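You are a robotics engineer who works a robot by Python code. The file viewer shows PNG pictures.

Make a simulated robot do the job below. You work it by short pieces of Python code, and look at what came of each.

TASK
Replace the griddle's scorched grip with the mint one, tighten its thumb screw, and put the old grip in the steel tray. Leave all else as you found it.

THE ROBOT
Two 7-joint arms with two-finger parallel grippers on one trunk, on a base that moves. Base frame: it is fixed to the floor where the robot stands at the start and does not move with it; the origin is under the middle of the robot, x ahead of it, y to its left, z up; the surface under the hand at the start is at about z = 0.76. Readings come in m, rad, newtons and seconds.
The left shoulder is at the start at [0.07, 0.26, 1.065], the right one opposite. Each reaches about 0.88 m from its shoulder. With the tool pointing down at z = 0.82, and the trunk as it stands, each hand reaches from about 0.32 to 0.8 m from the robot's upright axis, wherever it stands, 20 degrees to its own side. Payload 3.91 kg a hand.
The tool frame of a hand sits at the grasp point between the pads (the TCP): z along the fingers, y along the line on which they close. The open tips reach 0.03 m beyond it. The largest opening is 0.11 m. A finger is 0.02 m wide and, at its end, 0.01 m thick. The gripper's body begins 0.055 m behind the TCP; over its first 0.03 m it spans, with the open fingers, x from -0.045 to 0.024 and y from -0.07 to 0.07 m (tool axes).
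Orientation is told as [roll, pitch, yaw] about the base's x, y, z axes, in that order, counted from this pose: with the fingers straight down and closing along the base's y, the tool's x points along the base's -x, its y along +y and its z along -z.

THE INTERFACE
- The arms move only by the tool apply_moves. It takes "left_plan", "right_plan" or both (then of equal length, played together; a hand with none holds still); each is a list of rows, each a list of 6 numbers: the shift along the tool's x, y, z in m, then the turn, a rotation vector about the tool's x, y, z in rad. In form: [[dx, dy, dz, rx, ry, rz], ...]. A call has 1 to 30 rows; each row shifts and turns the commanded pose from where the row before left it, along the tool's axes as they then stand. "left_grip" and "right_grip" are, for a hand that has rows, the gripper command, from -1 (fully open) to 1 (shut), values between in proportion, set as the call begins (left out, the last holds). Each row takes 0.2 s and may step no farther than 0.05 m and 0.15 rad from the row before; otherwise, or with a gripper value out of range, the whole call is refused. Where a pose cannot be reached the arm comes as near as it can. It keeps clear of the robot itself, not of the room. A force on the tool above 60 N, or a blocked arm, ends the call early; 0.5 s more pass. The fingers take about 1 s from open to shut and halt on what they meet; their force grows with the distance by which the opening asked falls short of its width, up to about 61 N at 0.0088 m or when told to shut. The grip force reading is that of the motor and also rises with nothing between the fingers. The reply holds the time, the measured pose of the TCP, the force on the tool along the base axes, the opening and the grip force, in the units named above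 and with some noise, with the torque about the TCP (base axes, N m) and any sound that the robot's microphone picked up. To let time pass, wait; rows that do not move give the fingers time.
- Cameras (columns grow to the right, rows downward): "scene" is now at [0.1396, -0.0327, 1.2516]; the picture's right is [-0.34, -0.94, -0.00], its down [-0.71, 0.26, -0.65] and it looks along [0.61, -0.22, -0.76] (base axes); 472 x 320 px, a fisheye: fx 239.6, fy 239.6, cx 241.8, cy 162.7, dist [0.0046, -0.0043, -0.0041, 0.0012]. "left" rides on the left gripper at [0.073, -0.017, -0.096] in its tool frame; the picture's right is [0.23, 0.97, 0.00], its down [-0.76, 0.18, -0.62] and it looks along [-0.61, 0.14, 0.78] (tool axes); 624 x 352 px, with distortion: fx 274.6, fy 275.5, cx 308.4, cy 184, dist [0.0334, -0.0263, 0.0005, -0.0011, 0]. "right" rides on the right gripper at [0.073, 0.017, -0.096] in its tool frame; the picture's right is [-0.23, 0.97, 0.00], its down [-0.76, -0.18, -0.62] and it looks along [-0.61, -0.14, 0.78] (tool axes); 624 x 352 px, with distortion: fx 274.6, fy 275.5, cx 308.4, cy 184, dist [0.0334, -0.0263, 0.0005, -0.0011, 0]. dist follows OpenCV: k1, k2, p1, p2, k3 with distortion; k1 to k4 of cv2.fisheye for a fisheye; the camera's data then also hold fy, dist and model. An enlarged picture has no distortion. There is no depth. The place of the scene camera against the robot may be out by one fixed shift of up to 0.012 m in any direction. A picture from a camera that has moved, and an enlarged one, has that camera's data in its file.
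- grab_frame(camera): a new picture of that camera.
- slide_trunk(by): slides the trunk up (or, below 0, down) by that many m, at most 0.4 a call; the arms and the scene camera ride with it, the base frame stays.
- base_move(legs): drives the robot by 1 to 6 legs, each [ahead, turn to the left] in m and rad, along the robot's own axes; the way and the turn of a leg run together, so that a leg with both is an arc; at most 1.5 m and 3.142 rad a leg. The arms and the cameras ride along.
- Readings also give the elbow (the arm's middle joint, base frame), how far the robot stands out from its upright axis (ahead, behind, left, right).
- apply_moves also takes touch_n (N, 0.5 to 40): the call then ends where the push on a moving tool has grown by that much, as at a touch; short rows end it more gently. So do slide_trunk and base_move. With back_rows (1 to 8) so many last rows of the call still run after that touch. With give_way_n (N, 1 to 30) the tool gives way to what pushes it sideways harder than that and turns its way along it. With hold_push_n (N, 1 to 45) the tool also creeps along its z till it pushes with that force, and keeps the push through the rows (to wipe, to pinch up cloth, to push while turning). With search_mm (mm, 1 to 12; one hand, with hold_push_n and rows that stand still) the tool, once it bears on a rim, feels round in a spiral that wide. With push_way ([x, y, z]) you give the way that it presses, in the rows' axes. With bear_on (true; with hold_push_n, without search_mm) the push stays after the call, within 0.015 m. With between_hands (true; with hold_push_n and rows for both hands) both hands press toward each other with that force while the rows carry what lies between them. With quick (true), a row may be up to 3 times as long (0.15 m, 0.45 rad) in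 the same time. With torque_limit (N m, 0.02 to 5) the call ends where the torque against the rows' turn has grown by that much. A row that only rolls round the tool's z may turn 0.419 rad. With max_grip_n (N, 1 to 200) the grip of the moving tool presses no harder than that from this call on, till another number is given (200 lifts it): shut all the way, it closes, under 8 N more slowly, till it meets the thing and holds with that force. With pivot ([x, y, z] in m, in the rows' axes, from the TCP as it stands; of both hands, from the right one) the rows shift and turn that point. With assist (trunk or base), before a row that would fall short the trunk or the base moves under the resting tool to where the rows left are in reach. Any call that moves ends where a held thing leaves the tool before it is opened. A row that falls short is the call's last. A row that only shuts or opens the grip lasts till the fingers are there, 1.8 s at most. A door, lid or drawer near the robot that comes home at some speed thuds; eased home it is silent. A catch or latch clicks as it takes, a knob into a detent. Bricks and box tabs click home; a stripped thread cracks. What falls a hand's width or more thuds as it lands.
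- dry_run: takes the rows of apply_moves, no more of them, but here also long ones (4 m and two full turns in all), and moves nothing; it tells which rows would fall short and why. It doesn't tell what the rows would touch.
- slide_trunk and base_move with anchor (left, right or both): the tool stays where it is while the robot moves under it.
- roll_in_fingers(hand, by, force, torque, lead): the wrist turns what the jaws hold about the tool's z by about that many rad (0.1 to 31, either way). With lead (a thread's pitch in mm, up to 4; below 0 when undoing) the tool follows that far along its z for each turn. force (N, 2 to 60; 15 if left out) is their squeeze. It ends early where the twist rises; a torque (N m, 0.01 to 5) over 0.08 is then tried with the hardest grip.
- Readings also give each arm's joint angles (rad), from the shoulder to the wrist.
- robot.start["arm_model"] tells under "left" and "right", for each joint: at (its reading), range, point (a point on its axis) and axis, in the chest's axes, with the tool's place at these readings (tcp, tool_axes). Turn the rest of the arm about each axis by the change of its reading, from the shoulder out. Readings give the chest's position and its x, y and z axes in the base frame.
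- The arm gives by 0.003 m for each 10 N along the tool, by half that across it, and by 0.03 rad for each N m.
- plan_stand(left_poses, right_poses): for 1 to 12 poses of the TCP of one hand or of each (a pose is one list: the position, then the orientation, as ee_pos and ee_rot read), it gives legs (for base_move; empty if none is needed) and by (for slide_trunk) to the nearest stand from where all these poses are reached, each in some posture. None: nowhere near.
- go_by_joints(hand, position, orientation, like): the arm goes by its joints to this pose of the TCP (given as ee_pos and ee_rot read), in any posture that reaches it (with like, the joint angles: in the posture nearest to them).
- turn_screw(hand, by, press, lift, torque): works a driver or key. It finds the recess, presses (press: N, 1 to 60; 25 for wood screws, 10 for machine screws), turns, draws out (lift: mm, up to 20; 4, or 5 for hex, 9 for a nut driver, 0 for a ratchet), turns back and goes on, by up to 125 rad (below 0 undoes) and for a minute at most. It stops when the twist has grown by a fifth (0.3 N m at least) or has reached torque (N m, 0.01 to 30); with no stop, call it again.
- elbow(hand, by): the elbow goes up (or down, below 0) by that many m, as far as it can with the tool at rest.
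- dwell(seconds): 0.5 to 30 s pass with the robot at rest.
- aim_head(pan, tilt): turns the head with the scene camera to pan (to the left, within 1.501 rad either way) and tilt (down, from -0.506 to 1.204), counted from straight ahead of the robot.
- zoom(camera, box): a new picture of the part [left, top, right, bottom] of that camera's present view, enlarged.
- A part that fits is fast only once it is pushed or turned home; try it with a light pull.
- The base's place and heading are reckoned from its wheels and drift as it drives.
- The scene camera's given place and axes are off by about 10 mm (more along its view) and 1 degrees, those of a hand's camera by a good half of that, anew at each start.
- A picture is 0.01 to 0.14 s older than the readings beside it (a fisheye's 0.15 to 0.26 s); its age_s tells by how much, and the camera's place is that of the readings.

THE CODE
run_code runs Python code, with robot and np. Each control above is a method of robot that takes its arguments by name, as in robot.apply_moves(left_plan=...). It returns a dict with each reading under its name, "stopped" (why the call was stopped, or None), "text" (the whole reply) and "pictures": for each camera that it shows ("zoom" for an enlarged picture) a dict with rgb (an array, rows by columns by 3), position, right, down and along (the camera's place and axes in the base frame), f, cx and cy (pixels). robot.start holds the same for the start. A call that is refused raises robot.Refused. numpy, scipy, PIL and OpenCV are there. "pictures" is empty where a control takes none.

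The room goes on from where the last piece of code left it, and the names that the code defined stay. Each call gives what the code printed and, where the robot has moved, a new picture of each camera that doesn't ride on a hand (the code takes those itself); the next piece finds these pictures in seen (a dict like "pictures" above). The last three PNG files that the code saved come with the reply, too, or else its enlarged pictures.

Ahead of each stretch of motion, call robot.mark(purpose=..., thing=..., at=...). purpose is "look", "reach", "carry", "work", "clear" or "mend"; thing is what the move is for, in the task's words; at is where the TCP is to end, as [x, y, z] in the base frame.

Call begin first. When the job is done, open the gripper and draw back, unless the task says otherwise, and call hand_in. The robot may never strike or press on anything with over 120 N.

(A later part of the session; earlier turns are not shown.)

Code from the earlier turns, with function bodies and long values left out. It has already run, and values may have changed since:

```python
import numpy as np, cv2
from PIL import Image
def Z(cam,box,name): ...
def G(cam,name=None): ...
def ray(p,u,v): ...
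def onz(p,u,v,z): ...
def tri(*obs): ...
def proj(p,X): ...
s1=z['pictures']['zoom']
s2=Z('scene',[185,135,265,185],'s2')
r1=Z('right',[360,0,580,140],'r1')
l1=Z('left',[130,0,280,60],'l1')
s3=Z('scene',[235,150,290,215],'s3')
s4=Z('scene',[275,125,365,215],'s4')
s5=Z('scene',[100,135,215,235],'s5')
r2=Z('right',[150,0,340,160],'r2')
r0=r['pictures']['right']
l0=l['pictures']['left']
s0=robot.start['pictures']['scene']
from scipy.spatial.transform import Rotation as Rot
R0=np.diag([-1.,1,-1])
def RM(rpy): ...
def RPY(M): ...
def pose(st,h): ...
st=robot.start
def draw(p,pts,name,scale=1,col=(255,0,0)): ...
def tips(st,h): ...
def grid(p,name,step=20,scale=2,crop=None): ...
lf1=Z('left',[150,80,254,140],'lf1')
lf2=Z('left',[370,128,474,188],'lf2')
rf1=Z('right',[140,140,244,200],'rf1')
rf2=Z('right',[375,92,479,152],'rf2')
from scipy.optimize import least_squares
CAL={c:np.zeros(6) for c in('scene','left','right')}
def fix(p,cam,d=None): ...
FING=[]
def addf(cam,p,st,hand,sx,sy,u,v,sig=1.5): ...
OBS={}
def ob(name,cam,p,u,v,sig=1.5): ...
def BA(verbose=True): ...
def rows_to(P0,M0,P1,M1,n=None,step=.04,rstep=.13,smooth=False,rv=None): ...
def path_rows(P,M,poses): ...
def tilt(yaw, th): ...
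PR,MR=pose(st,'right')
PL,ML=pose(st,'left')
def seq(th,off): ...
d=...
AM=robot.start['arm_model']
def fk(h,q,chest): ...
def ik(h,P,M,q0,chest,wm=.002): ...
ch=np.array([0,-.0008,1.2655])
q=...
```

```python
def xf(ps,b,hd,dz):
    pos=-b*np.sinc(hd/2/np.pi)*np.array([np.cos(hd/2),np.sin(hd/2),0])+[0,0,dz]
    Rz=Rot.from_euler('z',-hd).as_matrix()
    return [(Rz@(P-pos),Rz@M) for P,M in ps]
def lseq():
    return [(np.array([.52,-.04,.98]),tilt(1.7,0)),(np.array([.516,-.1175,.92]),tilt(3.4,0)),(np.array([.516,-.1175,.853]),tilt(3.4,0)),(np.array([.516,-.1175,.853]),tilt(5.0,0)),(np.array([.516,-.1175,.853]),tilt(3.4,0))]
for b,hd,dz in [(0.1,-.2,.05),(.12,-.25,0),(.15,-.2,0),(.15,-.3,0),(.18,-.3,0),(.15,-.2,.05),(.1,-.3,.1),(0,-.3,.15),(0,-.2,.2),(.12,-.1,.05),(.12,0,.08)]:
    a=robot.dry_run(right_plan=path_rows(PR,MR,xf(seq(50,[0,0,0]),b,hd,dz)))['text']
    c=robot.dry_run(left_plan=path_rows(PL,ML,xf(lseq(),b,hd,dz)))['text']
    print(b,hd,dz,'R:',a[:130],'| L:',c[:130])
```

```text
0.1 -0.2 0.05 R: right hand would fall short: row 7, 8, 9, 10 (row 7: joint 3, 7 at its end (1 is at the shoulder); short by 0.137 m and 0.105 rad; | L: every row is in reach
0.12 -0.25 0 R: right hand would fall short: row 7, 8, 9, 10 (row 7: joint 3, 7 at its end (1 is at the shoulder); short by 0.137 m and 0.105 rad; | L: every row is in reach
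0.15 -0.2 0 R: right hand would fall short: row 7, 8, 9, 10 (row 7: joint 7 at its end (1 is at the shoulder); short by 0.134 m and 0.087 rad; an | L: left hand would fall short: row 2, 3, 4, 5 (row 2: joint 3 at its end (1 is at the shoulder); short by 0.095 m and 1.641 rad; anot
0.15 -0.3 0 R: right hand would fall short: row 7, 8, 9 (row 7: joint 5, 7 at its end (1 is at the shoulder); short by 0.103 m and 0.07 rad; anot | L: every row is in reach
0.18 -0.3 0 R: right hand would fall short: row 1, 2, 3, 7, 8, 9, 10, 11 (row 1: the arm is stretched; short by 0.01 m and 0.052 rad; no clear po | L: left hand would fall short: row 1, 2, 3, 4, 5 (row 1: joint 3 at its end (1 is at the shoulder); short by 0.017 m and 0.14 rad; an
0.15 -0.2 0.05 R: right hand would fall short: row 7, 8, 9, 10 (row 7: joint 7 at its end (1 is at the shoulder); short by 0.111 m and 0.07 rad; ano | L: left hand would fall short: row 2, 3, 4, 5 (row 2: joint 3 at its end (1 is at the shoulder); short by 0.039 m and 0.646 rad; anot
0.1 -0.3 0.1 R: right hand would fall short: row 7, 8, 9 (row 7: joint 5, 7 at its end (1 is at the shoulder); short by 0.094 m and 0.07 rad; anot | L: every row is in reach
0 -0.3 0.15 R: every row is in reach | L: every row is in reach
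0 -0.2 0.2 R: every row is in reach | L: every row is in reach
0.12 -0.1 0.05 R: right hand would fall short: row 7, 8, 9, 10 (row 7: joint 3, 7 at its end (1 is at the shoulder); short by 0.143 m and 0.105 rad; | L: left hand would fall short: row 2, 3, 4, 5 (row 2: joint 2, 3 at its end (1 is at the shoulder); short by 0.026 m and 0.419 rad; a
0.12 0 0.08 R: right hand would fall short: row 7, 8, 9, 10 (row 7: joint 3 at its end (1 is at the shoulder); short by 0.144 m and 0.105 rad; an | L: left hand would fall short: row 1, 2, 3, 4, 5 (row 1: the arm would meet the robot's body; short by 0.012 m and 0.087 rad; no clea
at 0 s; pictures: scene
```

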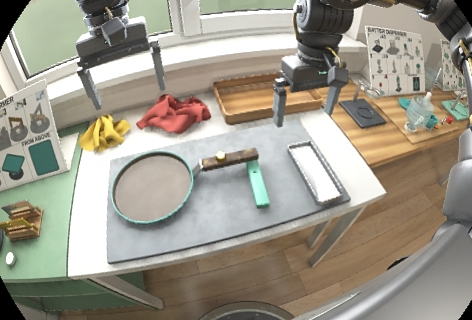

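```python
for b,hd,dz in [(0,0,0),(0,0,.1),(0,0,.17),(0,-.15,.17),(0,-.25,.15),(0,-.25,.18),(0,-.3,.18),(0,-.35,.15),(0,-.35,.12),(0.04,-.3,.15),(0.04,-.3,.18)]:
    a=robot.dry_run(right_plan=path_rows(PR,MR,xf(seq(50,[0,0,0]),b,hd,dz)))['text']
    c=robot.dry_run(left_plan=path_rows(PL,ML,xf(lseq(),b,hd,dz)))['text']
    print(b,hd,dz,'R:',a[:130],'| L:',c[:130])
for b,hd,dz in [(0,-.3,.18)]:
    ch=np.array([0,-.0008,1.0655])
    q=np.array(st['right_joint angles'])
    for P,M in xf(seq(50,[0,0,0]),b,hd,dz):
        q,e,pts=ik('right',P,M,q,ch); print(P,np.round(q,2),round(e,4),pts[3],pts[5])
    q=np.array(st['left_joint angles'])
    for P,M in xf(lseq(),b,hd,dz):
        q,e,pts=ik('left',P,M,q,ch); print(P,np.round(q,2),round(e,4),pts[3],pts[5])
```

```text
0 0 0 R: right hand would fall short: row 4, 5, 6, 7, 8, 9, 10 (row 4: joint 4 at its end (1 is at the shoulder); short by 0.056 m and 0.59 | L: every row is in reach
0 0 0.1 R: right hand would fall short: row 4, 6, 7, 8, 9, 10 (row 4: joint 4 at its end (1 is at the shoulder); short by 0.027 m and 0.279 r | L: every row is in reach
0 0 0.17 R: every row is in reach | L: every row is in reach
0 -0.15 0.17 R: every row is in reach | L: every row is in reach
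0 -0.25 0.15 R: every row is in reach | L: every row is in reach
0 -0.25 0.18 R: every row is in reach | L: every row is in reach
0 -0.3 0.18 R: every row is in reach | L: every row is in reach
0 -0.35 0.15 R: every row is in reach | L: every row is in reach
0 -0.35 0.12 R: right hand would fall short: row 7, 10 (row 7: the arm would meet the robot's body; short by 0.122 m and 0.087 rad; another postur | L: every row is in reach
0.04 -0.3 0.15 R: every row is in reach | L: every row is in reach
0.04 -0.3 0.18 R: every row is in reach | L: every row is in reach
[ 0.5573 -0.0893  0.68  ] [ 1.25  0.46 -1.68  1.23 -0.77  0.56  0.62] 0.0 [ 0.4027 -0.4026  0.9509] [ 0.5903 -0.2311  0.8021]
[ 0.5483 -0.0534  0.646 ] [ 1.15  0.38 -1.6   1.15 -0.81  0.49  0.55] 0.0 [ 0.4012 -0.3715  0.9172] [ 0.5813 -0.1951  0.7681]
[ 0.5722 -0.1579  0.646 ] [ 1.21  0.48 -1.7   1.01 -0.85  0.71  0.4 ] 0.0 [ 0.3962 -0.4076  0.9391] [ 0.6053 -0.2997  0.7681]
[ 0.4429 -0.2137  0.67  ] [ 0.26  0.82 -1.1   2.25  0.37 -1.08  0.73] 0.0 [ 0.1544 -0.5192  0.8007] [ 0.3019 -0.2496  0.7921]
[ 0.4429 -0.2137  0.62  ] [ 0.15  0.76 -1.04  2.11  0.38 -0.94  0.65] 0.0 [ 0.1299 -0.5013  0.7781] [ 0.3019 -0.2496  0.7421]
[ 0.4238 -0.2196  0.67  ] [ 0.11  0.8  -0.98  2.29  0.41 -1.07  0.59] 0.0 [ 0.1176 -0.5137  0.7866] [ 0.2828 -0.2555  0.7921]
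[ 0.3846 -0.059   0.65  ] [-0.26 -0.13 -0.81  2.13  1.1  -0.8  -0.73] 0.0 [-0.0035 -0.1902  0.6999] [ 0.2403 -0.0778  0.7721]
[ 0.4085 -0.0516  0.617 ] [-0.15 -0.04 -0.86  1.97  1.02 -0.81 -0.47] 0.0 [ 0.0321 -0.2232  0.6898] [ 0.2642 -0.0704  0.7391]
[ 0.3942 -0.056   0.65  ] [-0.23 -0.13 -0.81  2.11  1.1  -0.81 -0.72] 0.0 [ 0.0071 -0.1881  0.6984] [ 0.2498 -0.0748  0.7721]
[ 0.5722 -0.1579  0.646 ] [ 0.73 -0.31  0.82  1.08 -0.   -2.01 -2.14] 0.0173 [ 0.3311 -0.167   0.8067] [ 0.6111 -0.2943  0.7591]
[ 0.5483 -0.0534  0.646 ] [ 0.63 -0.4   0.37  1.13  0.75 -2.01 -2.56] 0.0086 [ 0.3004 -0.1234  0.7972] [ 0.5855 -0.1923  0.7641]
[0.5086 0.1155 0.8   ] [ 1.89  0.22 -2.09  1.78 -1.07  0.21 -1.18] 0.0 [0.4308 0.3161 1.1684] [0.5086 0.1155 0.99  ]
[0.5277 0.0402 0.74  ] [ 1.71  0.02 -2.05  1.5  -1.1   0.17  0.47] 0.0 [0.447  0.2409 1.1039] [0.5277 0.0402 0.93  ]
[0.5277 0.0402 0.673 ] [ 1.55  0.01 -2.04  1.38 -1.11  0.06  0.37] 0.0 [0.448  0.2364 1.0421] [0.5277 0.0402 0.863 ]
[0.5277 0.0402 0.673 ] [ 1.53  0.02 -2.    1.37 -1.14  0.04  1.96] 0.0 [0.4477 0.2388 1.0365] [0.5277 0.0402 0.863 ]
[0.5277 0.0402 0.673 ] [ 1.55  0.01 -2.04  1.38 -1.1   0.07  0.38] 0.0 [0.448  0.236  1.0432] [0.5277 0.0402 0.863 ]
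at 0 s; pictures: scene
```

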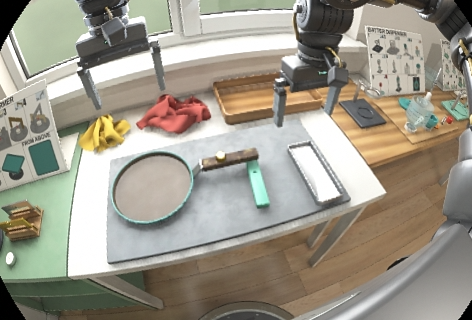

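```python
S0=fix(s0,'scene')
print('left leg foot',onz(S0,160,307,0),'right leg foot',onz(S0,311,265,0),'base front',onz(S0,255,303,0.15))
print('table corners',onz(S0,70,275,.76),onz(S0,386,193,.76))
print('ring stand',onz(S0,362,112,.77),'poster',onz(S0,366,93,.76),onz(S0,435,92,.76))
b=Z('scene',[100,200,400,320],'b')
```

```text
left leg foot [0.3865 0.3217 0.    ] right leg foot [ 0.34   -0.4997  0.    ] base front [ 0.2516 -0.1327  0.15  ]
table corners [0.3501 0.3211 0.76  ] [ 0.2972 -0.5092  0.76  ]
ring stand [ 0.6048 -0.6699  0.77  ] poster [ 0.7191 -0.806   0.76  ] [ 0.648  -1.3459  0.76  ]
b 1.11 times; it has an f, cx and cy of its own (472, 472, 3) {'position': array([ 0.1396, -0.0327,  1.2516]), 'right': array([-0.3418, -0.9398, -0.0001]), 'down': array([-0.7144,  0.2599, -0.6497]), 'along': array([ 0.6106, -0.222 , -0.7602]), 'f': 266.2, 'cx': 217.3, 'cy': 88.4, 'age_s': 0.172}
at 0 s; pictures: b.png
```

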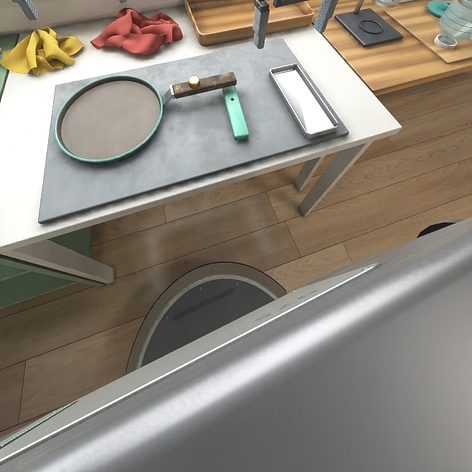

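```python
def show(s):
    print('stopped',s['stopped'],'t',s['clock'])
    for h in('left','right'):
        print(h,s[h+'_ee_pos'],s[h+'_ee_rot'],'F',s[h+'_force'],'T',s[h+'_ft_torque'],'w',s[h+'_width'],s[h+'_grip_force'],'q',s[h+'_joint angles'])
    print('chest',s['chest position'],s['robot x, y, heading'])
robot.mark(purpose='reach',thing='thumb screw and scorched grip',at=[0.516,-0.1175,0.853])
st=robot.slide_trunk(by=0.17,anchor='both'); show(st)
st=robot.base_move(legs=[[0,-0.2]],anchor='right'); show(st); print(st['text'])
```

```text
stopped None t 3.2
left [0.5266, 0.0355, 1.0674] [-0.001, 0.0, 0.0] F [0.0, 0.0, 0.4] T [-0.01, 0.0, -0.02] w 0.1101 0.0 q [2.292, -0.126, -2.468, 1.658, -0.527, 0.639, -2.916]
right [0.449, -0.2786, 0.9831] [-0.002, 0.001, 0.0] F [-0.5, 0.5, 0.4] T [-0.03, -0.01, -0.02] w 0.1101 0.1 q [1.887, 0.719, -1.995, 2.136, -1.267, 0.087, 2.951]
chest [0.0007, 0.0, 1.2335] [0.0008, 0.001, 0.003]
stopped None t 6.2
left [0.5236, -0.0688, 1.0668] [0.0, 0.002, -0.204] F [0.1, 0.0, -0.5] T [-0.03, 0.01, 0.0] w 0.1101 0.0 q [2.286, -0.127, -2.468, 1.656, -0.531, 0.637, -2.922]
right [0.449, -0.2771, 0.9836] [-0.002, 0.001, 0.002] F [-0.2, 0.6, -0.8] T [-0.02, 0.02, -0.02] w 0.1101 0.1 q [1.84, 0.438, -1.955, 1.909, -1.241, 0.143, 2.815]
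chest [-0.0001, -0.0008, 1.2372] [-0.002, 0.002, -0.201]
clock: 6.2
left_ee_pos: [0.5236, -0.0688, 1.0668]
left_ee_rot: [0.0, 0.002, -0.204]
left_force: [0.1, 0.0, -0.5]
left_ft_torque: [-0.03, 0.01, 0.0]
left_width: 0.1101
left_grip_force: 0.0
left_joint angles: [2.286, -0.127, -2.468, 1.656, -0.531, 0.637, -2.922]
left_elbow: [0.3955, 0.1152, 1.4625]
right_ee_pos: [0.449, -0.2771, 0.9836]
right_ee_rot: [-0.002, 0.001, 0.002]
right_force: [-0.2, 0.6, -0.8]
right_ft_torque: [-0.02, 0.02, -0.02]
right_width: 0.1101
right_grip_force: 0.1
right_joint angles: [1.84, 0.438, -1.955, 1.909, -1.241, 0.143, 2.815]
right_elbow: [0.3307, -0.4674, 1.3226]
trunk travel left (down, up): [-0.746, 0.194]
robot x, y, heading: [-0.002, 0.002, -0.201]
stands out: [0.576, 0.284, 0.324, 0.467]
chest position: [-0.0001, -0.0008, 1.2372]
chest axes: [[0.9801, -0.1984, -0.0002], [0.1984, 0.9801, -0.0001], [0.0002, 0.0, 1.0]]
head pan, tilt: [-0.349, 0.864]
at 6 s; pictures: scene
```

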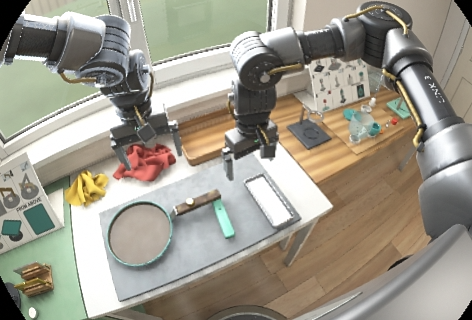

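```python
r3=Z('right',[375,55,565,140],'r3')
l2=G('left','l2')
s6=Z('scene',[165,180,245,245],'s6')
for nm,uv in dict(screw=(368,266),endfar=(112,316),endnear=(110,250)).items(): print(nm,onz(fix(r1,'right'),*uv,0.8345 if nm=='screw' else .82))
```

```text
r3 3.28 times; it has an f, cx and cy of its own (350, 624, 3) {'position': array([ 0.3747, -0.2613,  1.0767]), 'right': array([ 0.224 ,  0.9746, -0.0016]), 'down': array([ 0.7625, -0.1742,  0.6232]), 'along': array([ 0.607 , -0.1409, -0.7821]), 'f': 902.0, 'cx': -217.7, 'cy': 457.5, 'age_s': 0.042}
s6 5.47 times; it has an f, cx and cy of its own (472, 472, 3) {'position': array([ 0.1305, -0.0595,  1.4229]), 'right': array([-0.5214, -0.8533,  0.0001]), 'down': array([-0.6487,  0.3963, -0.6497]), 'along': array([ 0.5543, -0.3388, -0.7602]), 'f': 1310.6, 'cx': 453.3, 'cy': -54.9, 'age_s': 0.17}
screw [ 0.5155 -0.1176  0.8345]
endfar [ 0.5228 -0.2078  0.82  ]
endnear [ 0.4942 -0.2072  0.82  ]
at 6 s; pictures: r3.png, l2.png, s6.png
```

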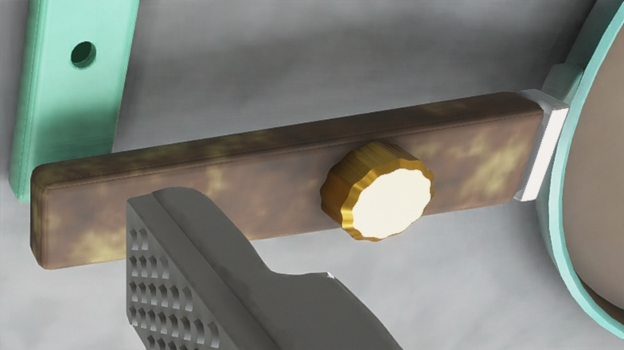

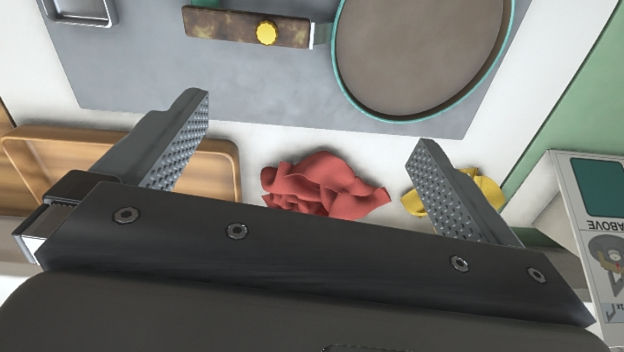

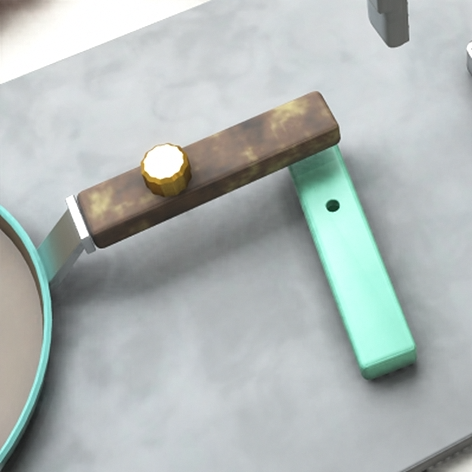

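```python
for i in range(3):
    g=robot.grab_frame(camera='right'); print(g['pictures']['right']['position'],g['pictures']['right']['along'],[k for k in g if k not in('pictures',)], g.get('right_ee_pos'))
l3=Z('left',[175,0,335,70],'l3')
```

```text
[ 0.3747 -0.2613  1.0767] [ 0.607  -0.1409 -0.7821] ['stopped', 'text', 'taken'] None
[ 0.3747 -0.2613  1.0767] [ 0.607  -0.1409 -0.7821] ['stopped', 'text', 'taken'] None
[ 0.3747 -0.2613  1.0767] [ 0.607  -0.1409 -0.7821] ['stopped', 'text', 'taken'] None
l3 3.94 times; it has an f, cx and cy of its own (350, 624, 3) {'position': array([ 0.4487, -0.0694,  1.1622]), 'right': array([-0.026 ,  0.9996,  0.0008]), 'down': array([0.7834, 0.0199, 0.6211]), 'along': array([ 0.6209,  0.0168, -0.7837]), 'f': 1081.1, 'cx': 519.6, 'cy': 754.6, 'age_s': 0.046}
at 6 s; pictures: l3.png
```

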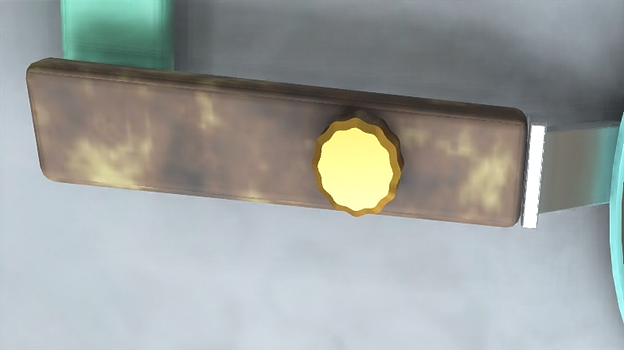

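```python
for p in (s0,s1,s2,s3,s4,s5,l0,l1,r0,r1,r2): p['old']=True
OLD=np.zeros(3)
def fix(p,cam,d=None,o=None):
    d=CAL[cam] if d is None else d
    C=np.array([p['right'],p['down'],p['along']]).T
    pos=np.array(p['position'])+C@d[:3]; C2=C@Rot.from_rotvec(d[3:]).as_matrix()
    if p.get('old'):
        o=OLD if o is None else o
        Rz=Rot.from_euler('z',o[2]).as_matrix(); pos=Rz@pos+[o[0],o[1],0]; C2=Rz@C2
    q=dict(p); q['position']=pos; q['right'],q['down'],q['along']=C2.T; q['old']=False
    return q
def BA(verbose=True):
    global OLD
    names=[n for n in OBS if len(OBS[n])>1]; cams=['scene','left','right']
    X0=[tri(*[(fix(p,c),u,v) for c,p,u,v,s in OBS[n]])[0] for n in names]
    x0=np.concatenate([np.concatenate([CAL[c] for c in cams]),np.zeros(3),OLD,np.concatenate(X0)])
    def res(x,lab=None):
        D={c:x[6*i:6*i+6] for i,c in enumerate(cams)}; g=x[18:21]; o=x[21:24]; X=x[24:].reshape(-1,3); out=[]
        for c in cams:
            k=1 if c=='scene' else .55
            out+=list(D[c][:3]/(.008*k))+list(D[c][3:]/(.012*k))
        out+=list(g/np.array([.0005,.0005,.001]))+list(o/np.array([.002,.002,.004]))
        for cam,p,P,M,w,sx,sy,u,v,sig in FING:
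            e=proj(fix(p,cam,D[cam],np.zeros(3)),P+M@np.array([sx*(.01+g[0]),sy*(w+g[1]),.03+g[2]]))-(u,v); out+=list(e/sig)
            if lab is not None: lab.append(('fing',cam,e))
        for n,Xn in zip(names,X):
            for c,p,u,v,s in OBS[n]:
                e=proj(fix(p,c,D[c],o),Xn)-(u,v); out+=list(e/s)
                if lab is not None: lab.append((n,c,e))
        return np.array(out)
    so=least_squares(res,x0,x_scale=.001,loss='soft_l1',f_scale=2)
    x=so.x; cov=np.linalg.inv(so.jac.T@so.jac); sd=np.sqrt(np.diag(cov))
    for i,c in enumerate(cams): CAL[c]=x[6*i:6*i+6]; print(c,CAL[c],sd[6*i:6*i+6])
    OLD=x[21:24]; print('finger',x[18:21],'old',OLD)
    PT={n:x[24+3*i:27+3*i] for i,n in enumerate(names)}
    for i,n in enumerate(names): print(n,PT[n],sd[24+3*i:27+3*i])
    if verbose:
        lab=[];res(x,lab); print('; '.join('%s %s %.1f %.1f'%(a,b[0],*e) for a,b,e in lab))
    return PT
ob('screw','right',r3,391,204);ob('hole','right',r3,83.5,54.5);ob('screw','left',l3,356,168.5)
ob('cn','left',l3,538,126,2);ob('cf','left',l3,530,228,2);ob('cn','right',r3,561,108,2);ob('cf','right',r3,526,200,2)
ob('screw','scene',s6,163,161.5);ob('hole','scene',s6,333,205.5);ob('cf','scene',s6,71,197,2);ob('cn','scene',s6,84,235,2)
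PT=BA()
L3=fix(l3,'left')
for nm,uv in dict(endn=(27,72),endf=(43,181),frn=(527,121),frf=(519,226)).items(): print(nm,onz(L3,*uv,.819))
print('head dia',np.linalg.norm(onz(L3,313,165,.833)-onz(L3,402,165,.833)))
# nominal camera mounts, to read the TCP off a picture
MNT={}
for h,p in(('left',l0),('right',r0)):
    P,M=pose(robot.start,h); C=np.array([p['right'],p['down'],p['along']]).T
    MNT[h]=(M.T@(p['position']-P),M.T@C); print(h,MNT[h])
def now(h):
    p=G(h); C=np.array([p['right'],p['down'],p['along']]).T
    M=C@MNT[h][1].T; U,_,V=np.linalg.svd(M); M=U@V
    return p['position']-M@MNT[h][0],M
for h in('left','right'): P,M=now(h); print(h,P,RPY(M))
```

```text
scene [ 0.0014 -0.0015  0.0054 -0.0006 -0.0031  0.0025] [0.0032 0.0038 0.0037 0.0059 0.0054 0.0044]
left [-0.0066  0.0064 -0.0009 -0.0052  0.0017  0.0028] [0.0008 0.0009 0.0014 0.0043 0.0049 0.0017]
right [ 0.0043  0.0006  0.0053 -0.0001 -0.0027 -0.0009] [0.0008 0.0009 0.0013 0.0049 0.0049 0.0018]
finger [-0.0001  0.0001 -0.    ] old [-0.0012 -0.0006 -0.0016]
screw [ 0.5146 -0.1182  0.8342] [0.0013 0.0008 0.0023]
hole [ 0.47   -0.189   0.7902] [0.0013 0.0007 0.0028]
cf [ 0.5319 -0.0697  0.8178] [0.0015 0.001  0.0026]
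cn [ 0.505  -0.0682  0.8187] [0.0013 0.001  0.0025]
bfl [0.6776 0.188  0.7657] [0.004  0.0032 0.0055]
fing l 0.2 0.6; fing l -0.2 -0.9; fing l 0.1 -1.5; fing l -0.2 2.2; fing r -0.9 -1.4; fing r 1.0 1.8; fing r 0.3 2.4; fing r -0.3 -3.3; screw s -0.1 0.7; screw r 1.4 -0.2; screw r -0.5 0.0; screw l -0.4 0.6; screw s 0.7 0.0; hole s 0.0 -0.4; hole r -0.3 0.1; hole r -0.2 -0.4; hole s -0.8 0.2; cf s 0.5 -0.4; cf r -2.6 -1.0; cf l 1.6 -0.7; cf l -0.6 -0.7; cf r 1.4 1.0; cf s -1.6 -1.2; cn s 0.3 -1.5; cn r -1.8 -1.0; cn l 0.9 1.9; cn l -0.2 -1.3; cn r 1.5 1.8; cn s 1.1 1.2; bfl s 0.1 -0.0; bfl l 0.2 0.1
endn [ 0.4958 -0.2082  0.819 ]
endf [ 0.5227 -0.2106  0.819 ]
frn [ 0.5042 -0.0712  0.819 ]
frf [ 0.5313 -0.0728  0.819 ]
head dia 0.02448236838191857
left (array([ 0.0731, -0.015 , -0.0958]), array([[ 0.2269, -0.7624, -0.606 ],
       [ 0.9739,  0.1769,  0.1423],
       [-0.0013, -0.6225,  0.7827]]))
right (array([ 0.0749,  0.0164, -0.0955]), array([[-0.2276, -0.7611, -0.6073],
       [ 0.9738, -0.1793, -0.1401],
       [-0.0023, -0.6232,  0.782 ]]))
left [ 0.5232 -0.0695  1.0663] [-0.0009  0.0016 -0.2029]
right [ 0.4496 -0.2778  0.9812] [-0.0038  0.001   0.0037]
at 6 s; pictures: none, as the robot has not moved
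```

```python
TH=np.radians(50)
def gv(w): return float(1-2*w/0.11)
sm=lambda t:(lambda u:u*u*(3-2*u))(np.clip(t,0,1))
PL,ML=pose(st,'left');PR,MR=pose(st,'right')
YL=3.75; YG=np.pi/2-np.radians(3.6)
MG=tilt(YG,TH); TG=np.array([.5107,-.1855,.808]); PG=TG-.03*MG[:,2]
PL1=np.array([.5146,-.1182,.905]); PR1=PG-.05*MG[:,2]
n=28; y0=st['left_ee_rot'][2]
lp=[(PL+(PL1-PL)*sm((i/n-.15)/.85),tilt(y0+(YL-y0)*i/n,0)) for i in range(1,n+1)]
rp=[(PR+(PR1-PR)*sm(i/24),tilt(YG*sm(i/22),TH*sm(i/22))) for i in range(1,n+1)]
LP=path_rows(PL,ML,lp);RP=path_rows(PR,MR,rp)
print(np.abs(np.linalg.norm(np.array(LP)[:,3:],axis=1)).max(),np.linalg.norm(np.array(RP)[:,3:],axis=1).max())
d=robot.dry_run(left_plan=LP,right_plan=RP);print(d['text'])
if 'every row' in d['text']:
    robot.mark(purpose='reach',thing='thumb screw (left hand), scorched grip (right hand)',at=PL1.tolist())
    st=robot.apply_moves(left_plan=LP,right_plan=RP,left_grip=gv(.045),right_grip=gv(.055)); show(st)
    CM={'left':lp[-1],'right':rp[-1]}
    for h in('left','right'): P,M=now(h); print(h,P,RPY(M),'cmd',CM[h][0],RPY(CM[h][1]))
    l4=G('left','l4'); r4=G('right','r4')
```

```text
0.141228424335992 0.11845078088669497
every row is in reach
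stopped None t 12.3
left [0.514, -0.1173, 0.9043] [-0.005, 0.001, -2.531] F [-0.3, -0.9, -0.7] T [0.02, -0.04, 0.0] w 0.0448 0.1 q [1.623, -0.101, -1.958, 1.312, -1.206, 0.152, 0.668]
right [0.5059, -0.248, 0.8581] [0.004, -0.873, 1.504] F [0.1, 0.3, -0.3] T [0.01, 0.01, 0.0] w 0.0551 0.0 q [1.384, 0.611, -2.0, 1.428, -0.401, 0.567, 0.857]
chest [-0.0004, -0.0004, 1.2403] [-0.002, 0.002, -0.201]
left [ 0.5132 -0.1156  0.9031] [-0.0052 -0.0012 -2.5317] cmd [ 0.5146 -0.1182  0.905 ] [ 0.      0.     -2.5332]
right [ 0.5051 -0.247   0.8604] [ 0.0031 -0.8732  1.5044] cmd [ 0.5069 -0.2467  0.8594] [ 0.     -0.8727  1.508 ]
at 12 s; pictures: scene, l4.png, r4.png
```

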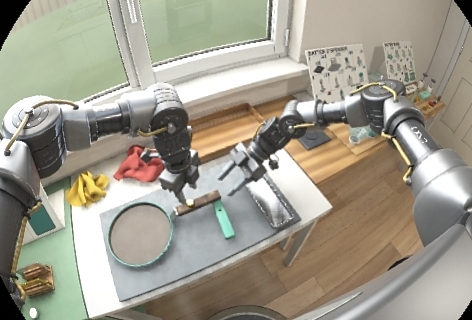

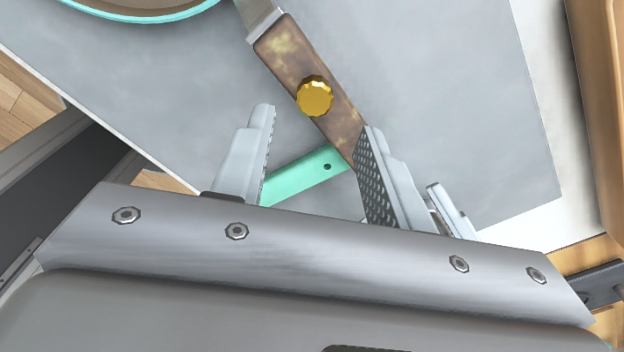

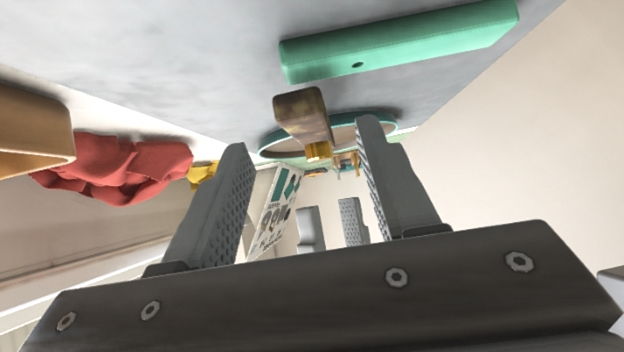

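```python
l5=Z('left',[230,0,400,180],'l5'); r5=Z('right',[255,25,395,175],'r5'); r6=Z('right',[280,180,390,260],'r6')
```

```text
l5 1.97 times; it has an f, cx and cy of its own (350, 624, 3) {'position': array([ 0.5649, -0.0618,  0.9989]), 'right': array([ 0.7439, -0.6683, -0.004 ]), 'down': array([-0.5212, -0.5838,  0.6224]), 'along': array([-0.4184, -0.4609, -0.7827]), 'f': 540.7, 'cx': 298.8, 'cy': 358.0, 'age_s': 0.03}
r5 2.36 times; it has an f, cx and cy of its own (350, 624, 3) {'position': array([ 0.481 , -0.367 ,  0.8644]), 'right': array([-0.9621,  0.2065,  0.1778]), 'down': array([ 0.1817, -0.0003,  0.9833]), 'along': array([ 0.203 ,  0.9784, -0.0372]), 'f': 648.1, 'cx': 272.8, 'cy': 371.3, 'age_s': 0.027}
r6 4.40 times; it has an f, cx and cy of its own (350, 624, 3) {'position': array([ 0.481 , -0.367 ,  0.8644]), 'right': array([-0.9621,  0.2065,  0.1778]), 'down': array([ 0.1817, -0.0003,  0.9833]), 'along': array([ 0.203 ,  0.9784, -0.0372]), 'f': 1209.5, 'cx': 195.1, 'cy': 17.6, 'age_s': 0.027}
at 12 s; pictures: l5.png, r5.png, r6.png
```

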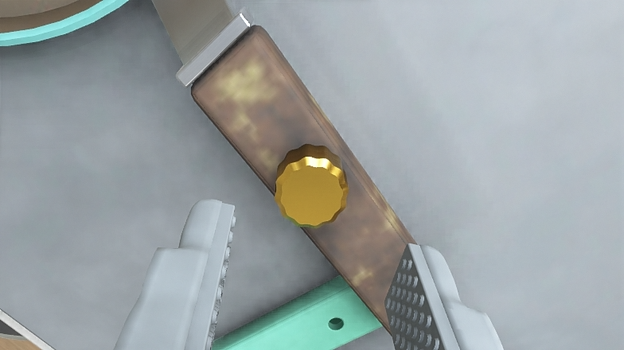

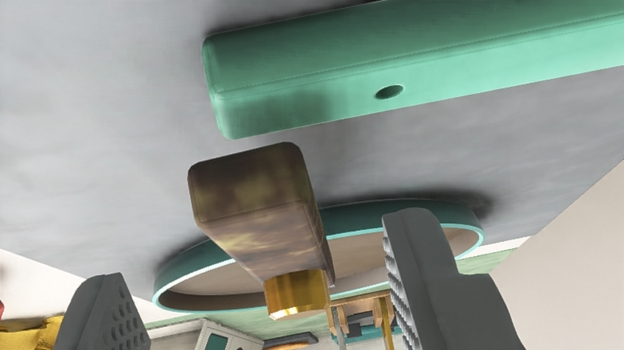

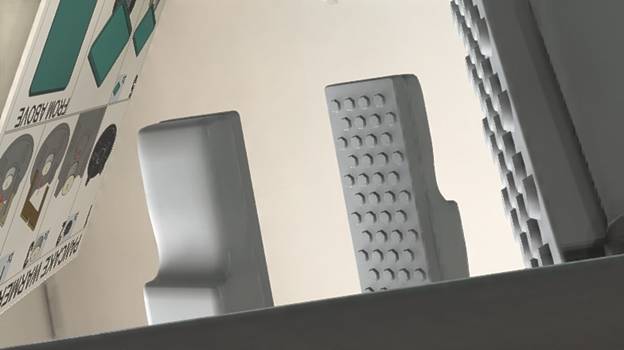

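```python
def orth(M): U,_,V=np.linalg.svd(M); return U@V
Cl=(MNT['left'][1]+np.diag([1,-1,1])@MNT['right'][1]@np.diag([-1,1,1]))/2; Cl=orth(Cl)
MT={'left':(np.array([.073,-.017,-.096]),Cl),'right':(np.array([.073,.017,-.096]),np.diag([1,-1,1])@Cl@np.diag([-1,1,1]))}
def repose(p,h,s):
    P,M=pose(s,h); p['position']=P+M@MT[h][0]; p['right'],p['down'],p['along']=(M@MT[h][1]).T; return p
for p in(l0,l1,lf1,lf2): repose(p,'left',robot.start)
for p in(r0,r1,r2,rf1,rf2): repose(p,'right',robot.start)
stb={'left_ee_pos':[0.5236,-0.0688,1.0668],'left_ee_rot':[0,.002,-.204],'right_ee_pos':[.449,-.2771,.9836],'right_ee_rot':[-.002,.001,.002]}
for p in(l2,l3): repose(p,'left',stb)
repose(r3,'right',stb)
for p in(l4,l5): repose(p,'left',st)
for p in(r4,r5,r6): repose(p,'right',st)
def ZZ(cam,box,name):
    p=robot.zoom(camera=cam,box=box)['pictures']['zoom']; Image.fromarray(p['rgb']).save(name+'.png')
    return p if cam=='scene' else repose(p,cam,st)
def GG(cam,name=None):
    p=G(cam,name); return p if cam=='scene' else repose(p,cam,st)
ob('screw','left',l5,311,196,1);ob('hole','left',l5,336.5,323.5,1);ob('hole','right',r5,389,91.5,1);ob('screw','right',r5,299,311,2)
addf('right',r6,st,'left',1,-1,325,85,4);addf('right',r6,st,'left',-1,-1,392,76,4);addf('right',r6,st,'left',-1,1,238,110,4)
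PT=BA()
R5=fix(r5,'right'); L5=fix(l5,'left')
def onplane(p,u,v,X,nrm):
    o,d=ray(p,u,v); nrm=np.array(nrm,float); return o+d*((np.array(X)-o)@nrm)/(d@nrm)
ax=np.array([np.sin(np.radians(3.6)),np.cos(np.radians(3.6)),0])
for uv in[(188,165),(300,140),(197,222),(312,197)]: print('end',onplane(R5,*uv,[.5092,-.2094,.81],ax))
for uv in[(264,283),(324,270),(270,318),(329,305)]: print('head',onplane(R5,*uv,PT['screw'],ax))
```

```text
scene [ 0.0025 -0.0032  0.005  -0.0049 -0.006   0.0076] [0.0032 0.0032 0.0032 0.0053 0.0053 0.0039]
left [-0.0058  0.0055 -0.0003 -0.0065  0.0095  0.0055] [0.0004 0.0006 0.0009 0.0021 0.0024 0.0012]
right [ 0.0032 -0.0022  0.0048 -0.0036 -0.0008 -0.0002] [0.0005 0.0006 0.0009 0.0024 0.0029 0.0015]
finger [-0.0001  0.0005  0.0014] old [-0.0008  0.0004 -0.0006]
screw [ 0.515  -0.1161  0.8338] [0.0003 0.0003 0.0008]
hole [ 0.4709 -0.1871  0.7886] [0.0003 0.0004 0.0005]
cf [ 0.5323 -0.0674  0.8177] [0.0006 0.0005 0.0012]
cn [ 0.5054 -0.0659  0.8185] [0.0005 0.0005 0.0011]
bfl [0.6749 0.1887 0.7697] [0.0033 0.0026 0.0051]
fing l 0.5 0.6; fing l -0.7 -0.7; fing l 0.1 -1.2; fing l -0.6 1.9; fing r -1.2 -1.8; fing r 0.6 1.0; fing r 0.4 3.5; fing r -0.7 -2.8; fing r -0.1 1.9; fing r 3.2 1.0; fing r 6.1 0.3; screw s 0.1 0.8; screw r 2.4 0.1; screw r -2.0 -1.3; screw l 0.0 0.8; screw s 0.2 0.3; screw l 0.7 -0.4; screw r 3.1 2.9; hole s 0.4 -0.7; hole r -0.1 -0.0; hole r -0.3 0.3; hole s -1.1 -0.3; hole l -0.1 -0.6; hole r 0.5 -0.1; cf s 0.4 -0.3; cf r -0.7 -0.4; cf l -0.8 -0.5; cf l 0.2 -0.1; cf r 0.0 -0.2; cf s -2.2 -0.7; cn s 0.3 -1.2; cn r 0.5 -0.6; cn l -1.2 1.6; cn l 0.7 -0.9; cn r -0.4 1.1; cn s 0.6 1.7; bfl s 1.0 -0.0; bfl l 1.5 0.6
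end [ 0.5223 -0.2102  0.803 ]
end [ 0.4943 -0.2085  0.8033]
end [ 0.5226 -0.2102  0.8173]
end [ 0.494  -0.2084  0.8174]
head [ 0.5274 -0.1169  0.8191]
head [ 0.5038 -0.1154  0.8189]
head [ 0.5275 -0.1169  0.8329]
head [ 0.5043 -0.1155  0.8324]
at 12 s; pictures: none, as the robot has not moved
```

```python
AG=np.radians(4.3); YG=np.pi/2-AG; ax=np.array([np.sin(AG),np.cos(AG),0])
SC=np.array([.5151,-.1162,.8335])
MG=tilt(YG,TH); TG=SC-ax*.068; TG[2]=.8098; PG=TG-.031*MG[:,2]
PL,ML=pose(st,'left');PR,MR=pose(st,'right')
PS=np.array([SC[0],SC[1],.8528]); MS=tilt(YL,0)
def ease(P0,M0,P1,M1,n):
    rv=Rot.from_matrix(M1@M0.T).as_rotvec()
    return [(P0+(P1-P0)*sm(i/n),Rot.from_rotvec(rv*sm(i/n)).as_matrix()@M0) for i in range(1,n+1)]
LP=path_rows(PL,ML,ease(PL,ML,PS,MS,6));RP=path_rows(PR,MR,ease(PR,MR,PG,MG,6))
robot.mark(purpose='reach',thing='thumb screw (left hand), scorched grip (right hand)',at=PS.tolist())
st=robot.apply_moves(left_plan=LP,right_plan=RP); show(st); print(PS,PG)
if st['stopped'] is None:
    robot.mark(purpose='reach',thing='scorched grip',at=PG.tolist())
    st=robot.apply_moves(right_plan=[[0]*6],right_grip=1); show(st)
l6=ZZ('left',[220,80,420,192],'l6'); r7=ZZ('right',[240,80,420,220],'r7')
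```

```text
stopped None t 13.8
left [0.5173, -0.1144, 0.8525] [0.003, 0.002, -2.535] F [0.0, 0.4, 0.2] T [0.0, 0.03, -0.02] w 0.0448 0.0 q [1.529, -0.117, -2.009, 1.237, -1.147, 0.094, 0.621]
right [0.5082, -0.2079, 0.8309] [0.004, -0.873, 1.494] F [-0.9, 0.5, -1.1] T [0.04, -0.02, 0.0] w 0.0551 0.1 q [1.312, 0.532, -1.976, 1.391, -0.377, 0.499, 0.869]
chest [-0.0002, -0.0003, 1.2402] [-0.002, 0.002, -0.201]
[ 0.5151 -0.1162  0.8528] [ 0.5082 -0.2077  0.8297]
stopped None t 14.7
left [0.5172, -0.1145, 0.8528] [0.003, 0.004, -2.535] F [-0.3, 0.7, 0.0] T [0.01, 0.01, 0.01] w 0.0448 0.2 q [1.531, -0.117, -2.009, 1.239, -1.147, 0.093, 0.621]
right [0.5074, -0.2076, 0.8311] [-0.007, -0.871, 1.503] F [0.6, -0.5, -0.3] T [-0.03, -0.01, -0.03] w 0.0289 61.2 q [1.314, 0.536, -1.974, 1.401, -0.377, 0.489, 0.866]
chest [-0.0002, -0.0005, 1.2402] [-0.002, 0.002, -0.201]
at 15 s; pictures: scene, l6.png, r7.png
```

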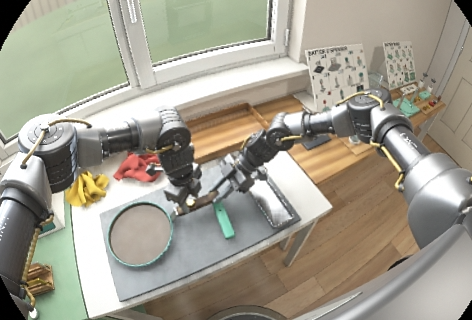

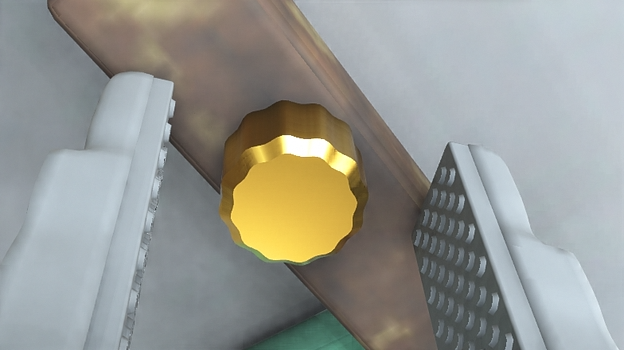

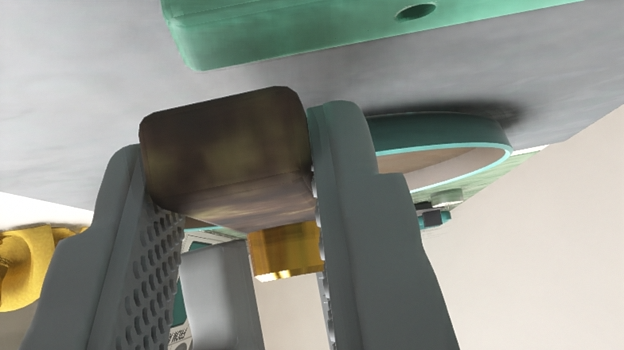

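```python
addf('left',l6,st,'left',1,-1,175,81,2.5);addf('left',l6,st,'left',1,1,449,141,2.5);addf('left',l6,st,'left',-1,1,412,244,2.5)
PT=BA(False)
L6=fix(l6,'left'); P,M=pose(st,'left')
X=onz(L6,294.5,207,.8335); print(X,M.T@(X-P))
X=onz(L6,294.5,207,.8325); print(X,M.T@(X-P))
for sx,sy in((1,-1),(1,1),(-1,1)): print(proj(L6,P+M@np.array([sx*.01,sy*.0226,.0312])))
R7=fix(r7,'right')
for uv in[(248,233),(254,276),(322,268)]: print(onplane(R7,*uv,X,ax))
print(now('left'))
```

```text
scene [ 0.0025 -0.0028  0.0045 -0.0044 -0.0059  0.0076] [0.0032 0.0032 0.0032 0.0053 0.0053 0.0039]
left [-0.0059  0.0055 -0.0007 -0.0071  0.01    0.0054] [0.0004 0.0006 0.0008 0.0021 0.0023 0.0012]
right [ 0.0035 -0.0022  0.0043 -0.0037 -0.0021 -0.0004] [0.0005 0.0006 0.0008 0.0024 0.0028 0.0014]
finger [-0.      0.0007  0.0015] old [-0.0008  0.0003 -0.0005]
screw [ 0.515  -0.1161  0.8337] [0.0003 0.0003 0.0008]
hole [ 0.4708 -0.1871  0.7885] [0.0002 0.0004 0.0005]
cf [ 0.5323 -0.0674  0.8176] [0.0006 0.0005 0.0012]
cn [ 0.5054 -0.0659  0.8185] [0.0005 0.0005 0.0011]
bfl [0.6751 0.1891 0.7696] [0.0033 0.0026 0.0051]
[ 0.5155 -0.1143  0.8335] [-0.0013 -0.0012  0.0193]
[ 0.5152 -0.1148  0.8325] [-0.0019 -0.001   0.0203]
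[179.3735  82.4379]
[446.4613 140.3211]
[407.9063 238.1501]
[ 0.526  -0.1156  0.819 ]
[ 0.5264 -0.1156  0.8323]
[ 0.5056 -0.1141  0.8335]
(array([ 0.5144, -0.1142,  0.8535]), array([[ 0.8215,  0.5702,  0.0044],
       [ 0.5702, -0.8215,  0.0011],
       [ 0.0042,  0.0017, -1.    ]]))
at 15 s; pictures: none, as the robot has not moved
```

```python
robot.mark(purpose='reach',thing='thumb screw',at=[0.5153,-0.1145,0.8528])
st=robot.apply_moves(left_plan=[[-.0016,-.0011,0,0,0,0],[0]*6],left_grip=gv(.033)); show(st)
l7=ZZ('left',[220,80,420,192],'l7')
```

```text
stopped None t 15.2
left [0.5137, -0.1149, 0.853] [0.003, 0.004, -2.535] F [-0.2, 0.3, -0.1] T [0.0, 0.02, 0.0] w 0.0329 0.0 q [1.529, -0.117, -2.005, 1.248, -1.148, 0.089, 0.628]
right [0.5072, -0.2075, 0.831] [-0.007, -0.871, 1.503] F [1.4, -0.8, 0.8] T [0.0, -0.02, -0.05] w 0.0289 60.9 q [1.312, 0.536, -1.974, 1.401, -0.375, 0.489, 0.867]
chest [-0.0003, -0.0005, 1.2402] [-0.002, 0.002, -0.201]
at 15 s; pictures: scene, l7.png
```

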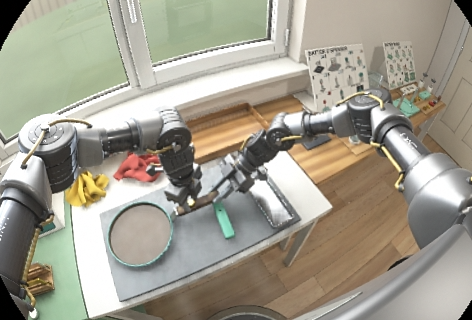

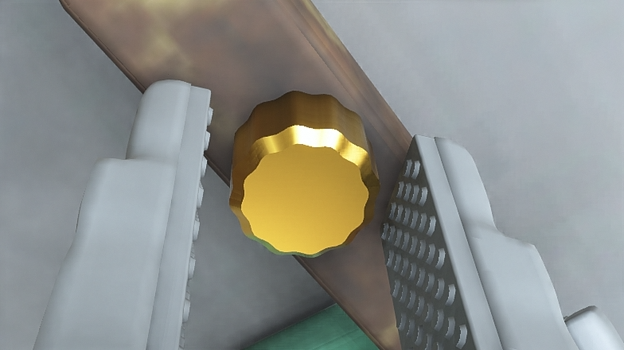

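```python
L7=fix(l7,'left'); P,M=pose(st,'left'); X=onz(L7,304.5,198,.8333); print(M.T@(X-P))
stS=st
robot.mark(purpose='work',thing='thumb screw',at=[0.515,-0.115,0.854])
st=robot.roll_in_fingers(hand='left',by=-6.2,force=25,torque=1.0,lead=-1.0); print(st['text'])
l8=ZZ('left',[220,80,420,192],'l8'); r8=ZZ('right',[270,130,380,200],'r8')
```

```text
[0.0004 0.0001 0.0197]
clock: 48.8
left_ee_pos: [0.5148, -0.1168, 0.8539]
left_ee_rot: [0.007, 0.006, -2.616]
left_force: [0.3, -0.4, 0.3]
left_mean force: [0.17, 0.04, -0.21]
left_ft_torque: [0.04, 0.02, 0.0]
left_width: 0.0358
left_grip_force: 0.0
left_joint angles: [1.473, -0.093, -1.88, 1.22, -1.253, 0.002, 0.483]
left_elbow: [0.4736, 0.1038, 1.1907]
right_ee_pos: [0.5071, -0.2073, 0.8309]
right_ee_rot: [-0.005, -0.872, 1.501]
right_force: [1.8, 0.1, 0.4]
right_mean force: [0.82, -0.08, 0.18]
right_ft_torque: [0.05, 0.0, -0.08]
right_width: 0.0289
right_grip_force: 61.3
right_joint angles: [1.314, 0.538, -1.972, 1.405, -0.377, 0.489, 0.869]
right_elbow: [0.3008, -0.5007, 1.1387]
trunk travel left (down, up): [-0.751, 0.189]
robot x, y, heading: [-0.002, 0.002, -0.201]
stands out: [0.613, 0.284, 0.323, 0.511]
chest position: [0.0012, -0.0005, 1.2389]
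chest axes: [[0.9801, -0.1983, -0.0003], [0.1983, 0.9801, 0.0001], [0.0002, -0.0002, 1.0]]
head pan, tilt: [-0.349, 0.864]
fingers rolled: -6.196
strokes: 4
at 49 s; pictures: scene, l8.png, r8.png
```

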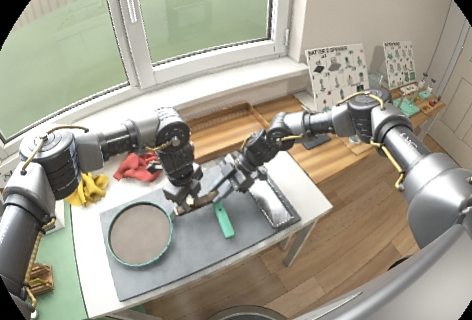

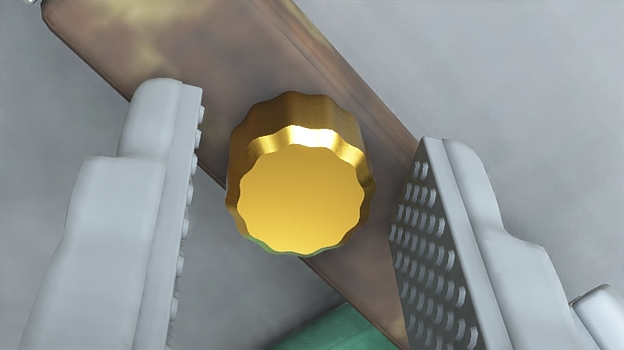

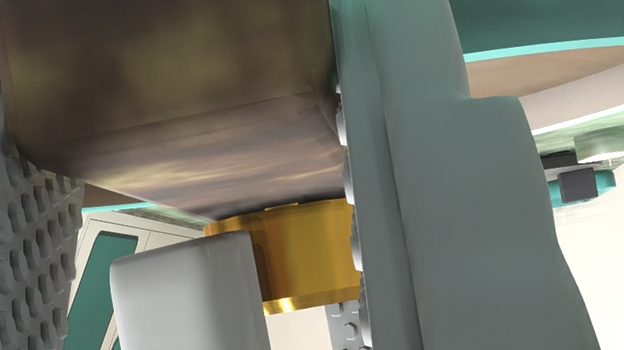

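```python
def warp(p,q):  # view q drawn in p's pixels (same camera, no motion)
    s=p['f']/q['f']; A=np.array([[s,0,p['cx']-s*q['cx']],[0,s,p['cy']-s*q['cy']]])
    return cv2.warpAffine(q['rgb'],A,p['rgb'].shape[1::-1],flags=cv2.INTER_CUBIC)
a=warp(r8,r7); im=np.hstack([a[150:350,180:400],r8['rgb'][150:350,180:400]])
Image.fromarray(cv2.resize(im,None,fx=3,fy=3,interpolation=cv2.INTER_CUBIC)).save('m.png'); print(r8['f'])
```

```text
1378.8
at 49 s; pictures: m.png
```

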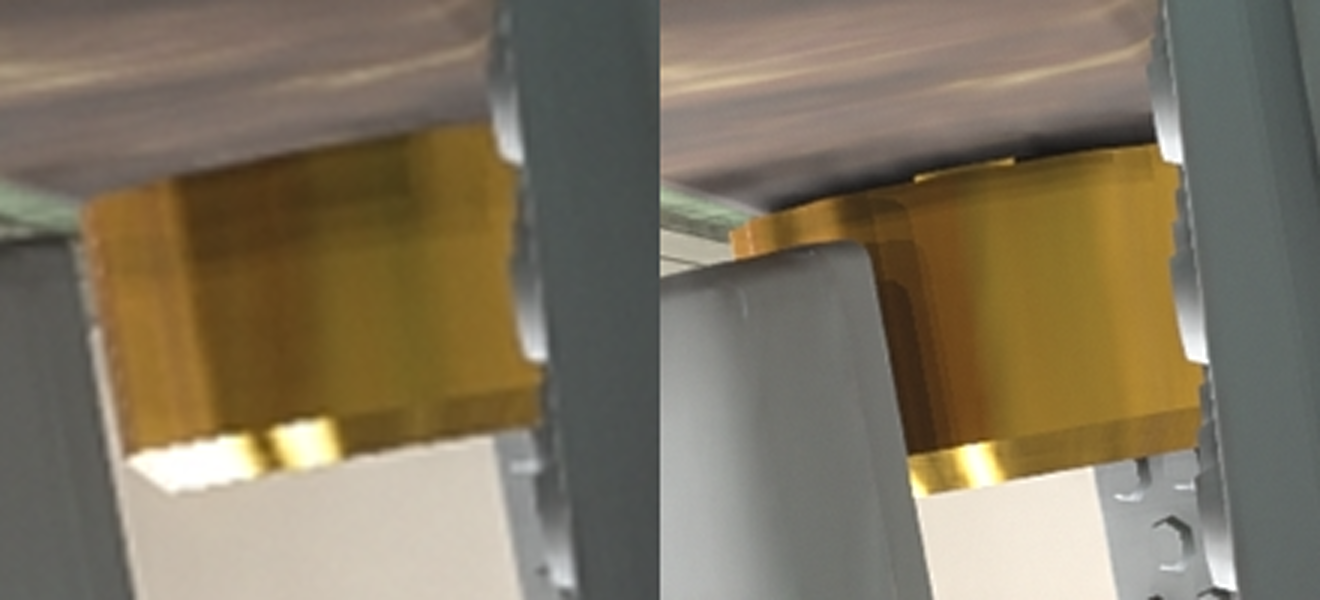

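```python
robot.mark(purpose='work',thing='thumb screw',at=[0.515,-0.116,0.86])
st=robot.roll_in_fingers(hand='left',by=-31,force=20,lead=-1.1); print(st['text'])
l9=ZZ('left',[220,80,420,192],'l9'); r9=ZZ('right',[260,130,390,215],'r9')
```

```text
clock: 121.1
left_ee_pos: [0.5135, -0.1153, 0.8579]
left_ee_rot: [0.011, 0.002, -0.332]
left_force: [-0.5, -0.4, -0.7]
left_mean force: [0.02, 0.12, -0.11]
left_ft_torque: [0.03, -0.02, 0.0]
left_width: 0.0359
left_grip_force: 0.0
left_joint angles: [1.346, -0.086, -1.621, 1.126, -1.456, -0.192, 2.646]
left_elbow: [0.465, 0.108, 1.1572]
right_ee_pos: [0.507, -0.2073, 0.8309]
right_ee_rot: [-0.005, -0.872, 1.501]
right_force: [-0.3, -0.3, 0.0]
right_mean force: [0.72, -0.22, 0.36]
right_ft_torque: [0.03, -0.01, -0.06]
right_width: 0.0289
right_grip_force: 61.4
right_joint angles: [1.306, 0.532, -1.976, 1.391, -0.372, 0.492, 0.862]
right_elbow: [0.3027, -0.4983, 1.1413]
trunk travel left (down, up): [-0.754, 0.186]
robot x, y, heading: [-0.002, 0.002, -0.201]
stands out: [0.613, 0.284, 0.323, 0.509]
chest position: [-0.0002, -0.0014, 1.2446]
chest axes: [[0.9801, -0.1983, -0.0002], [0.1983, 0.9801, 0.0001], [0.0002, -0.0002, 1.0]]
head pan, tilt: [-0.349, 0.864]
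fingers rolled: -17.977
strokes: 7
at 121 s; pictures: scene, l9.png, r9.png
```

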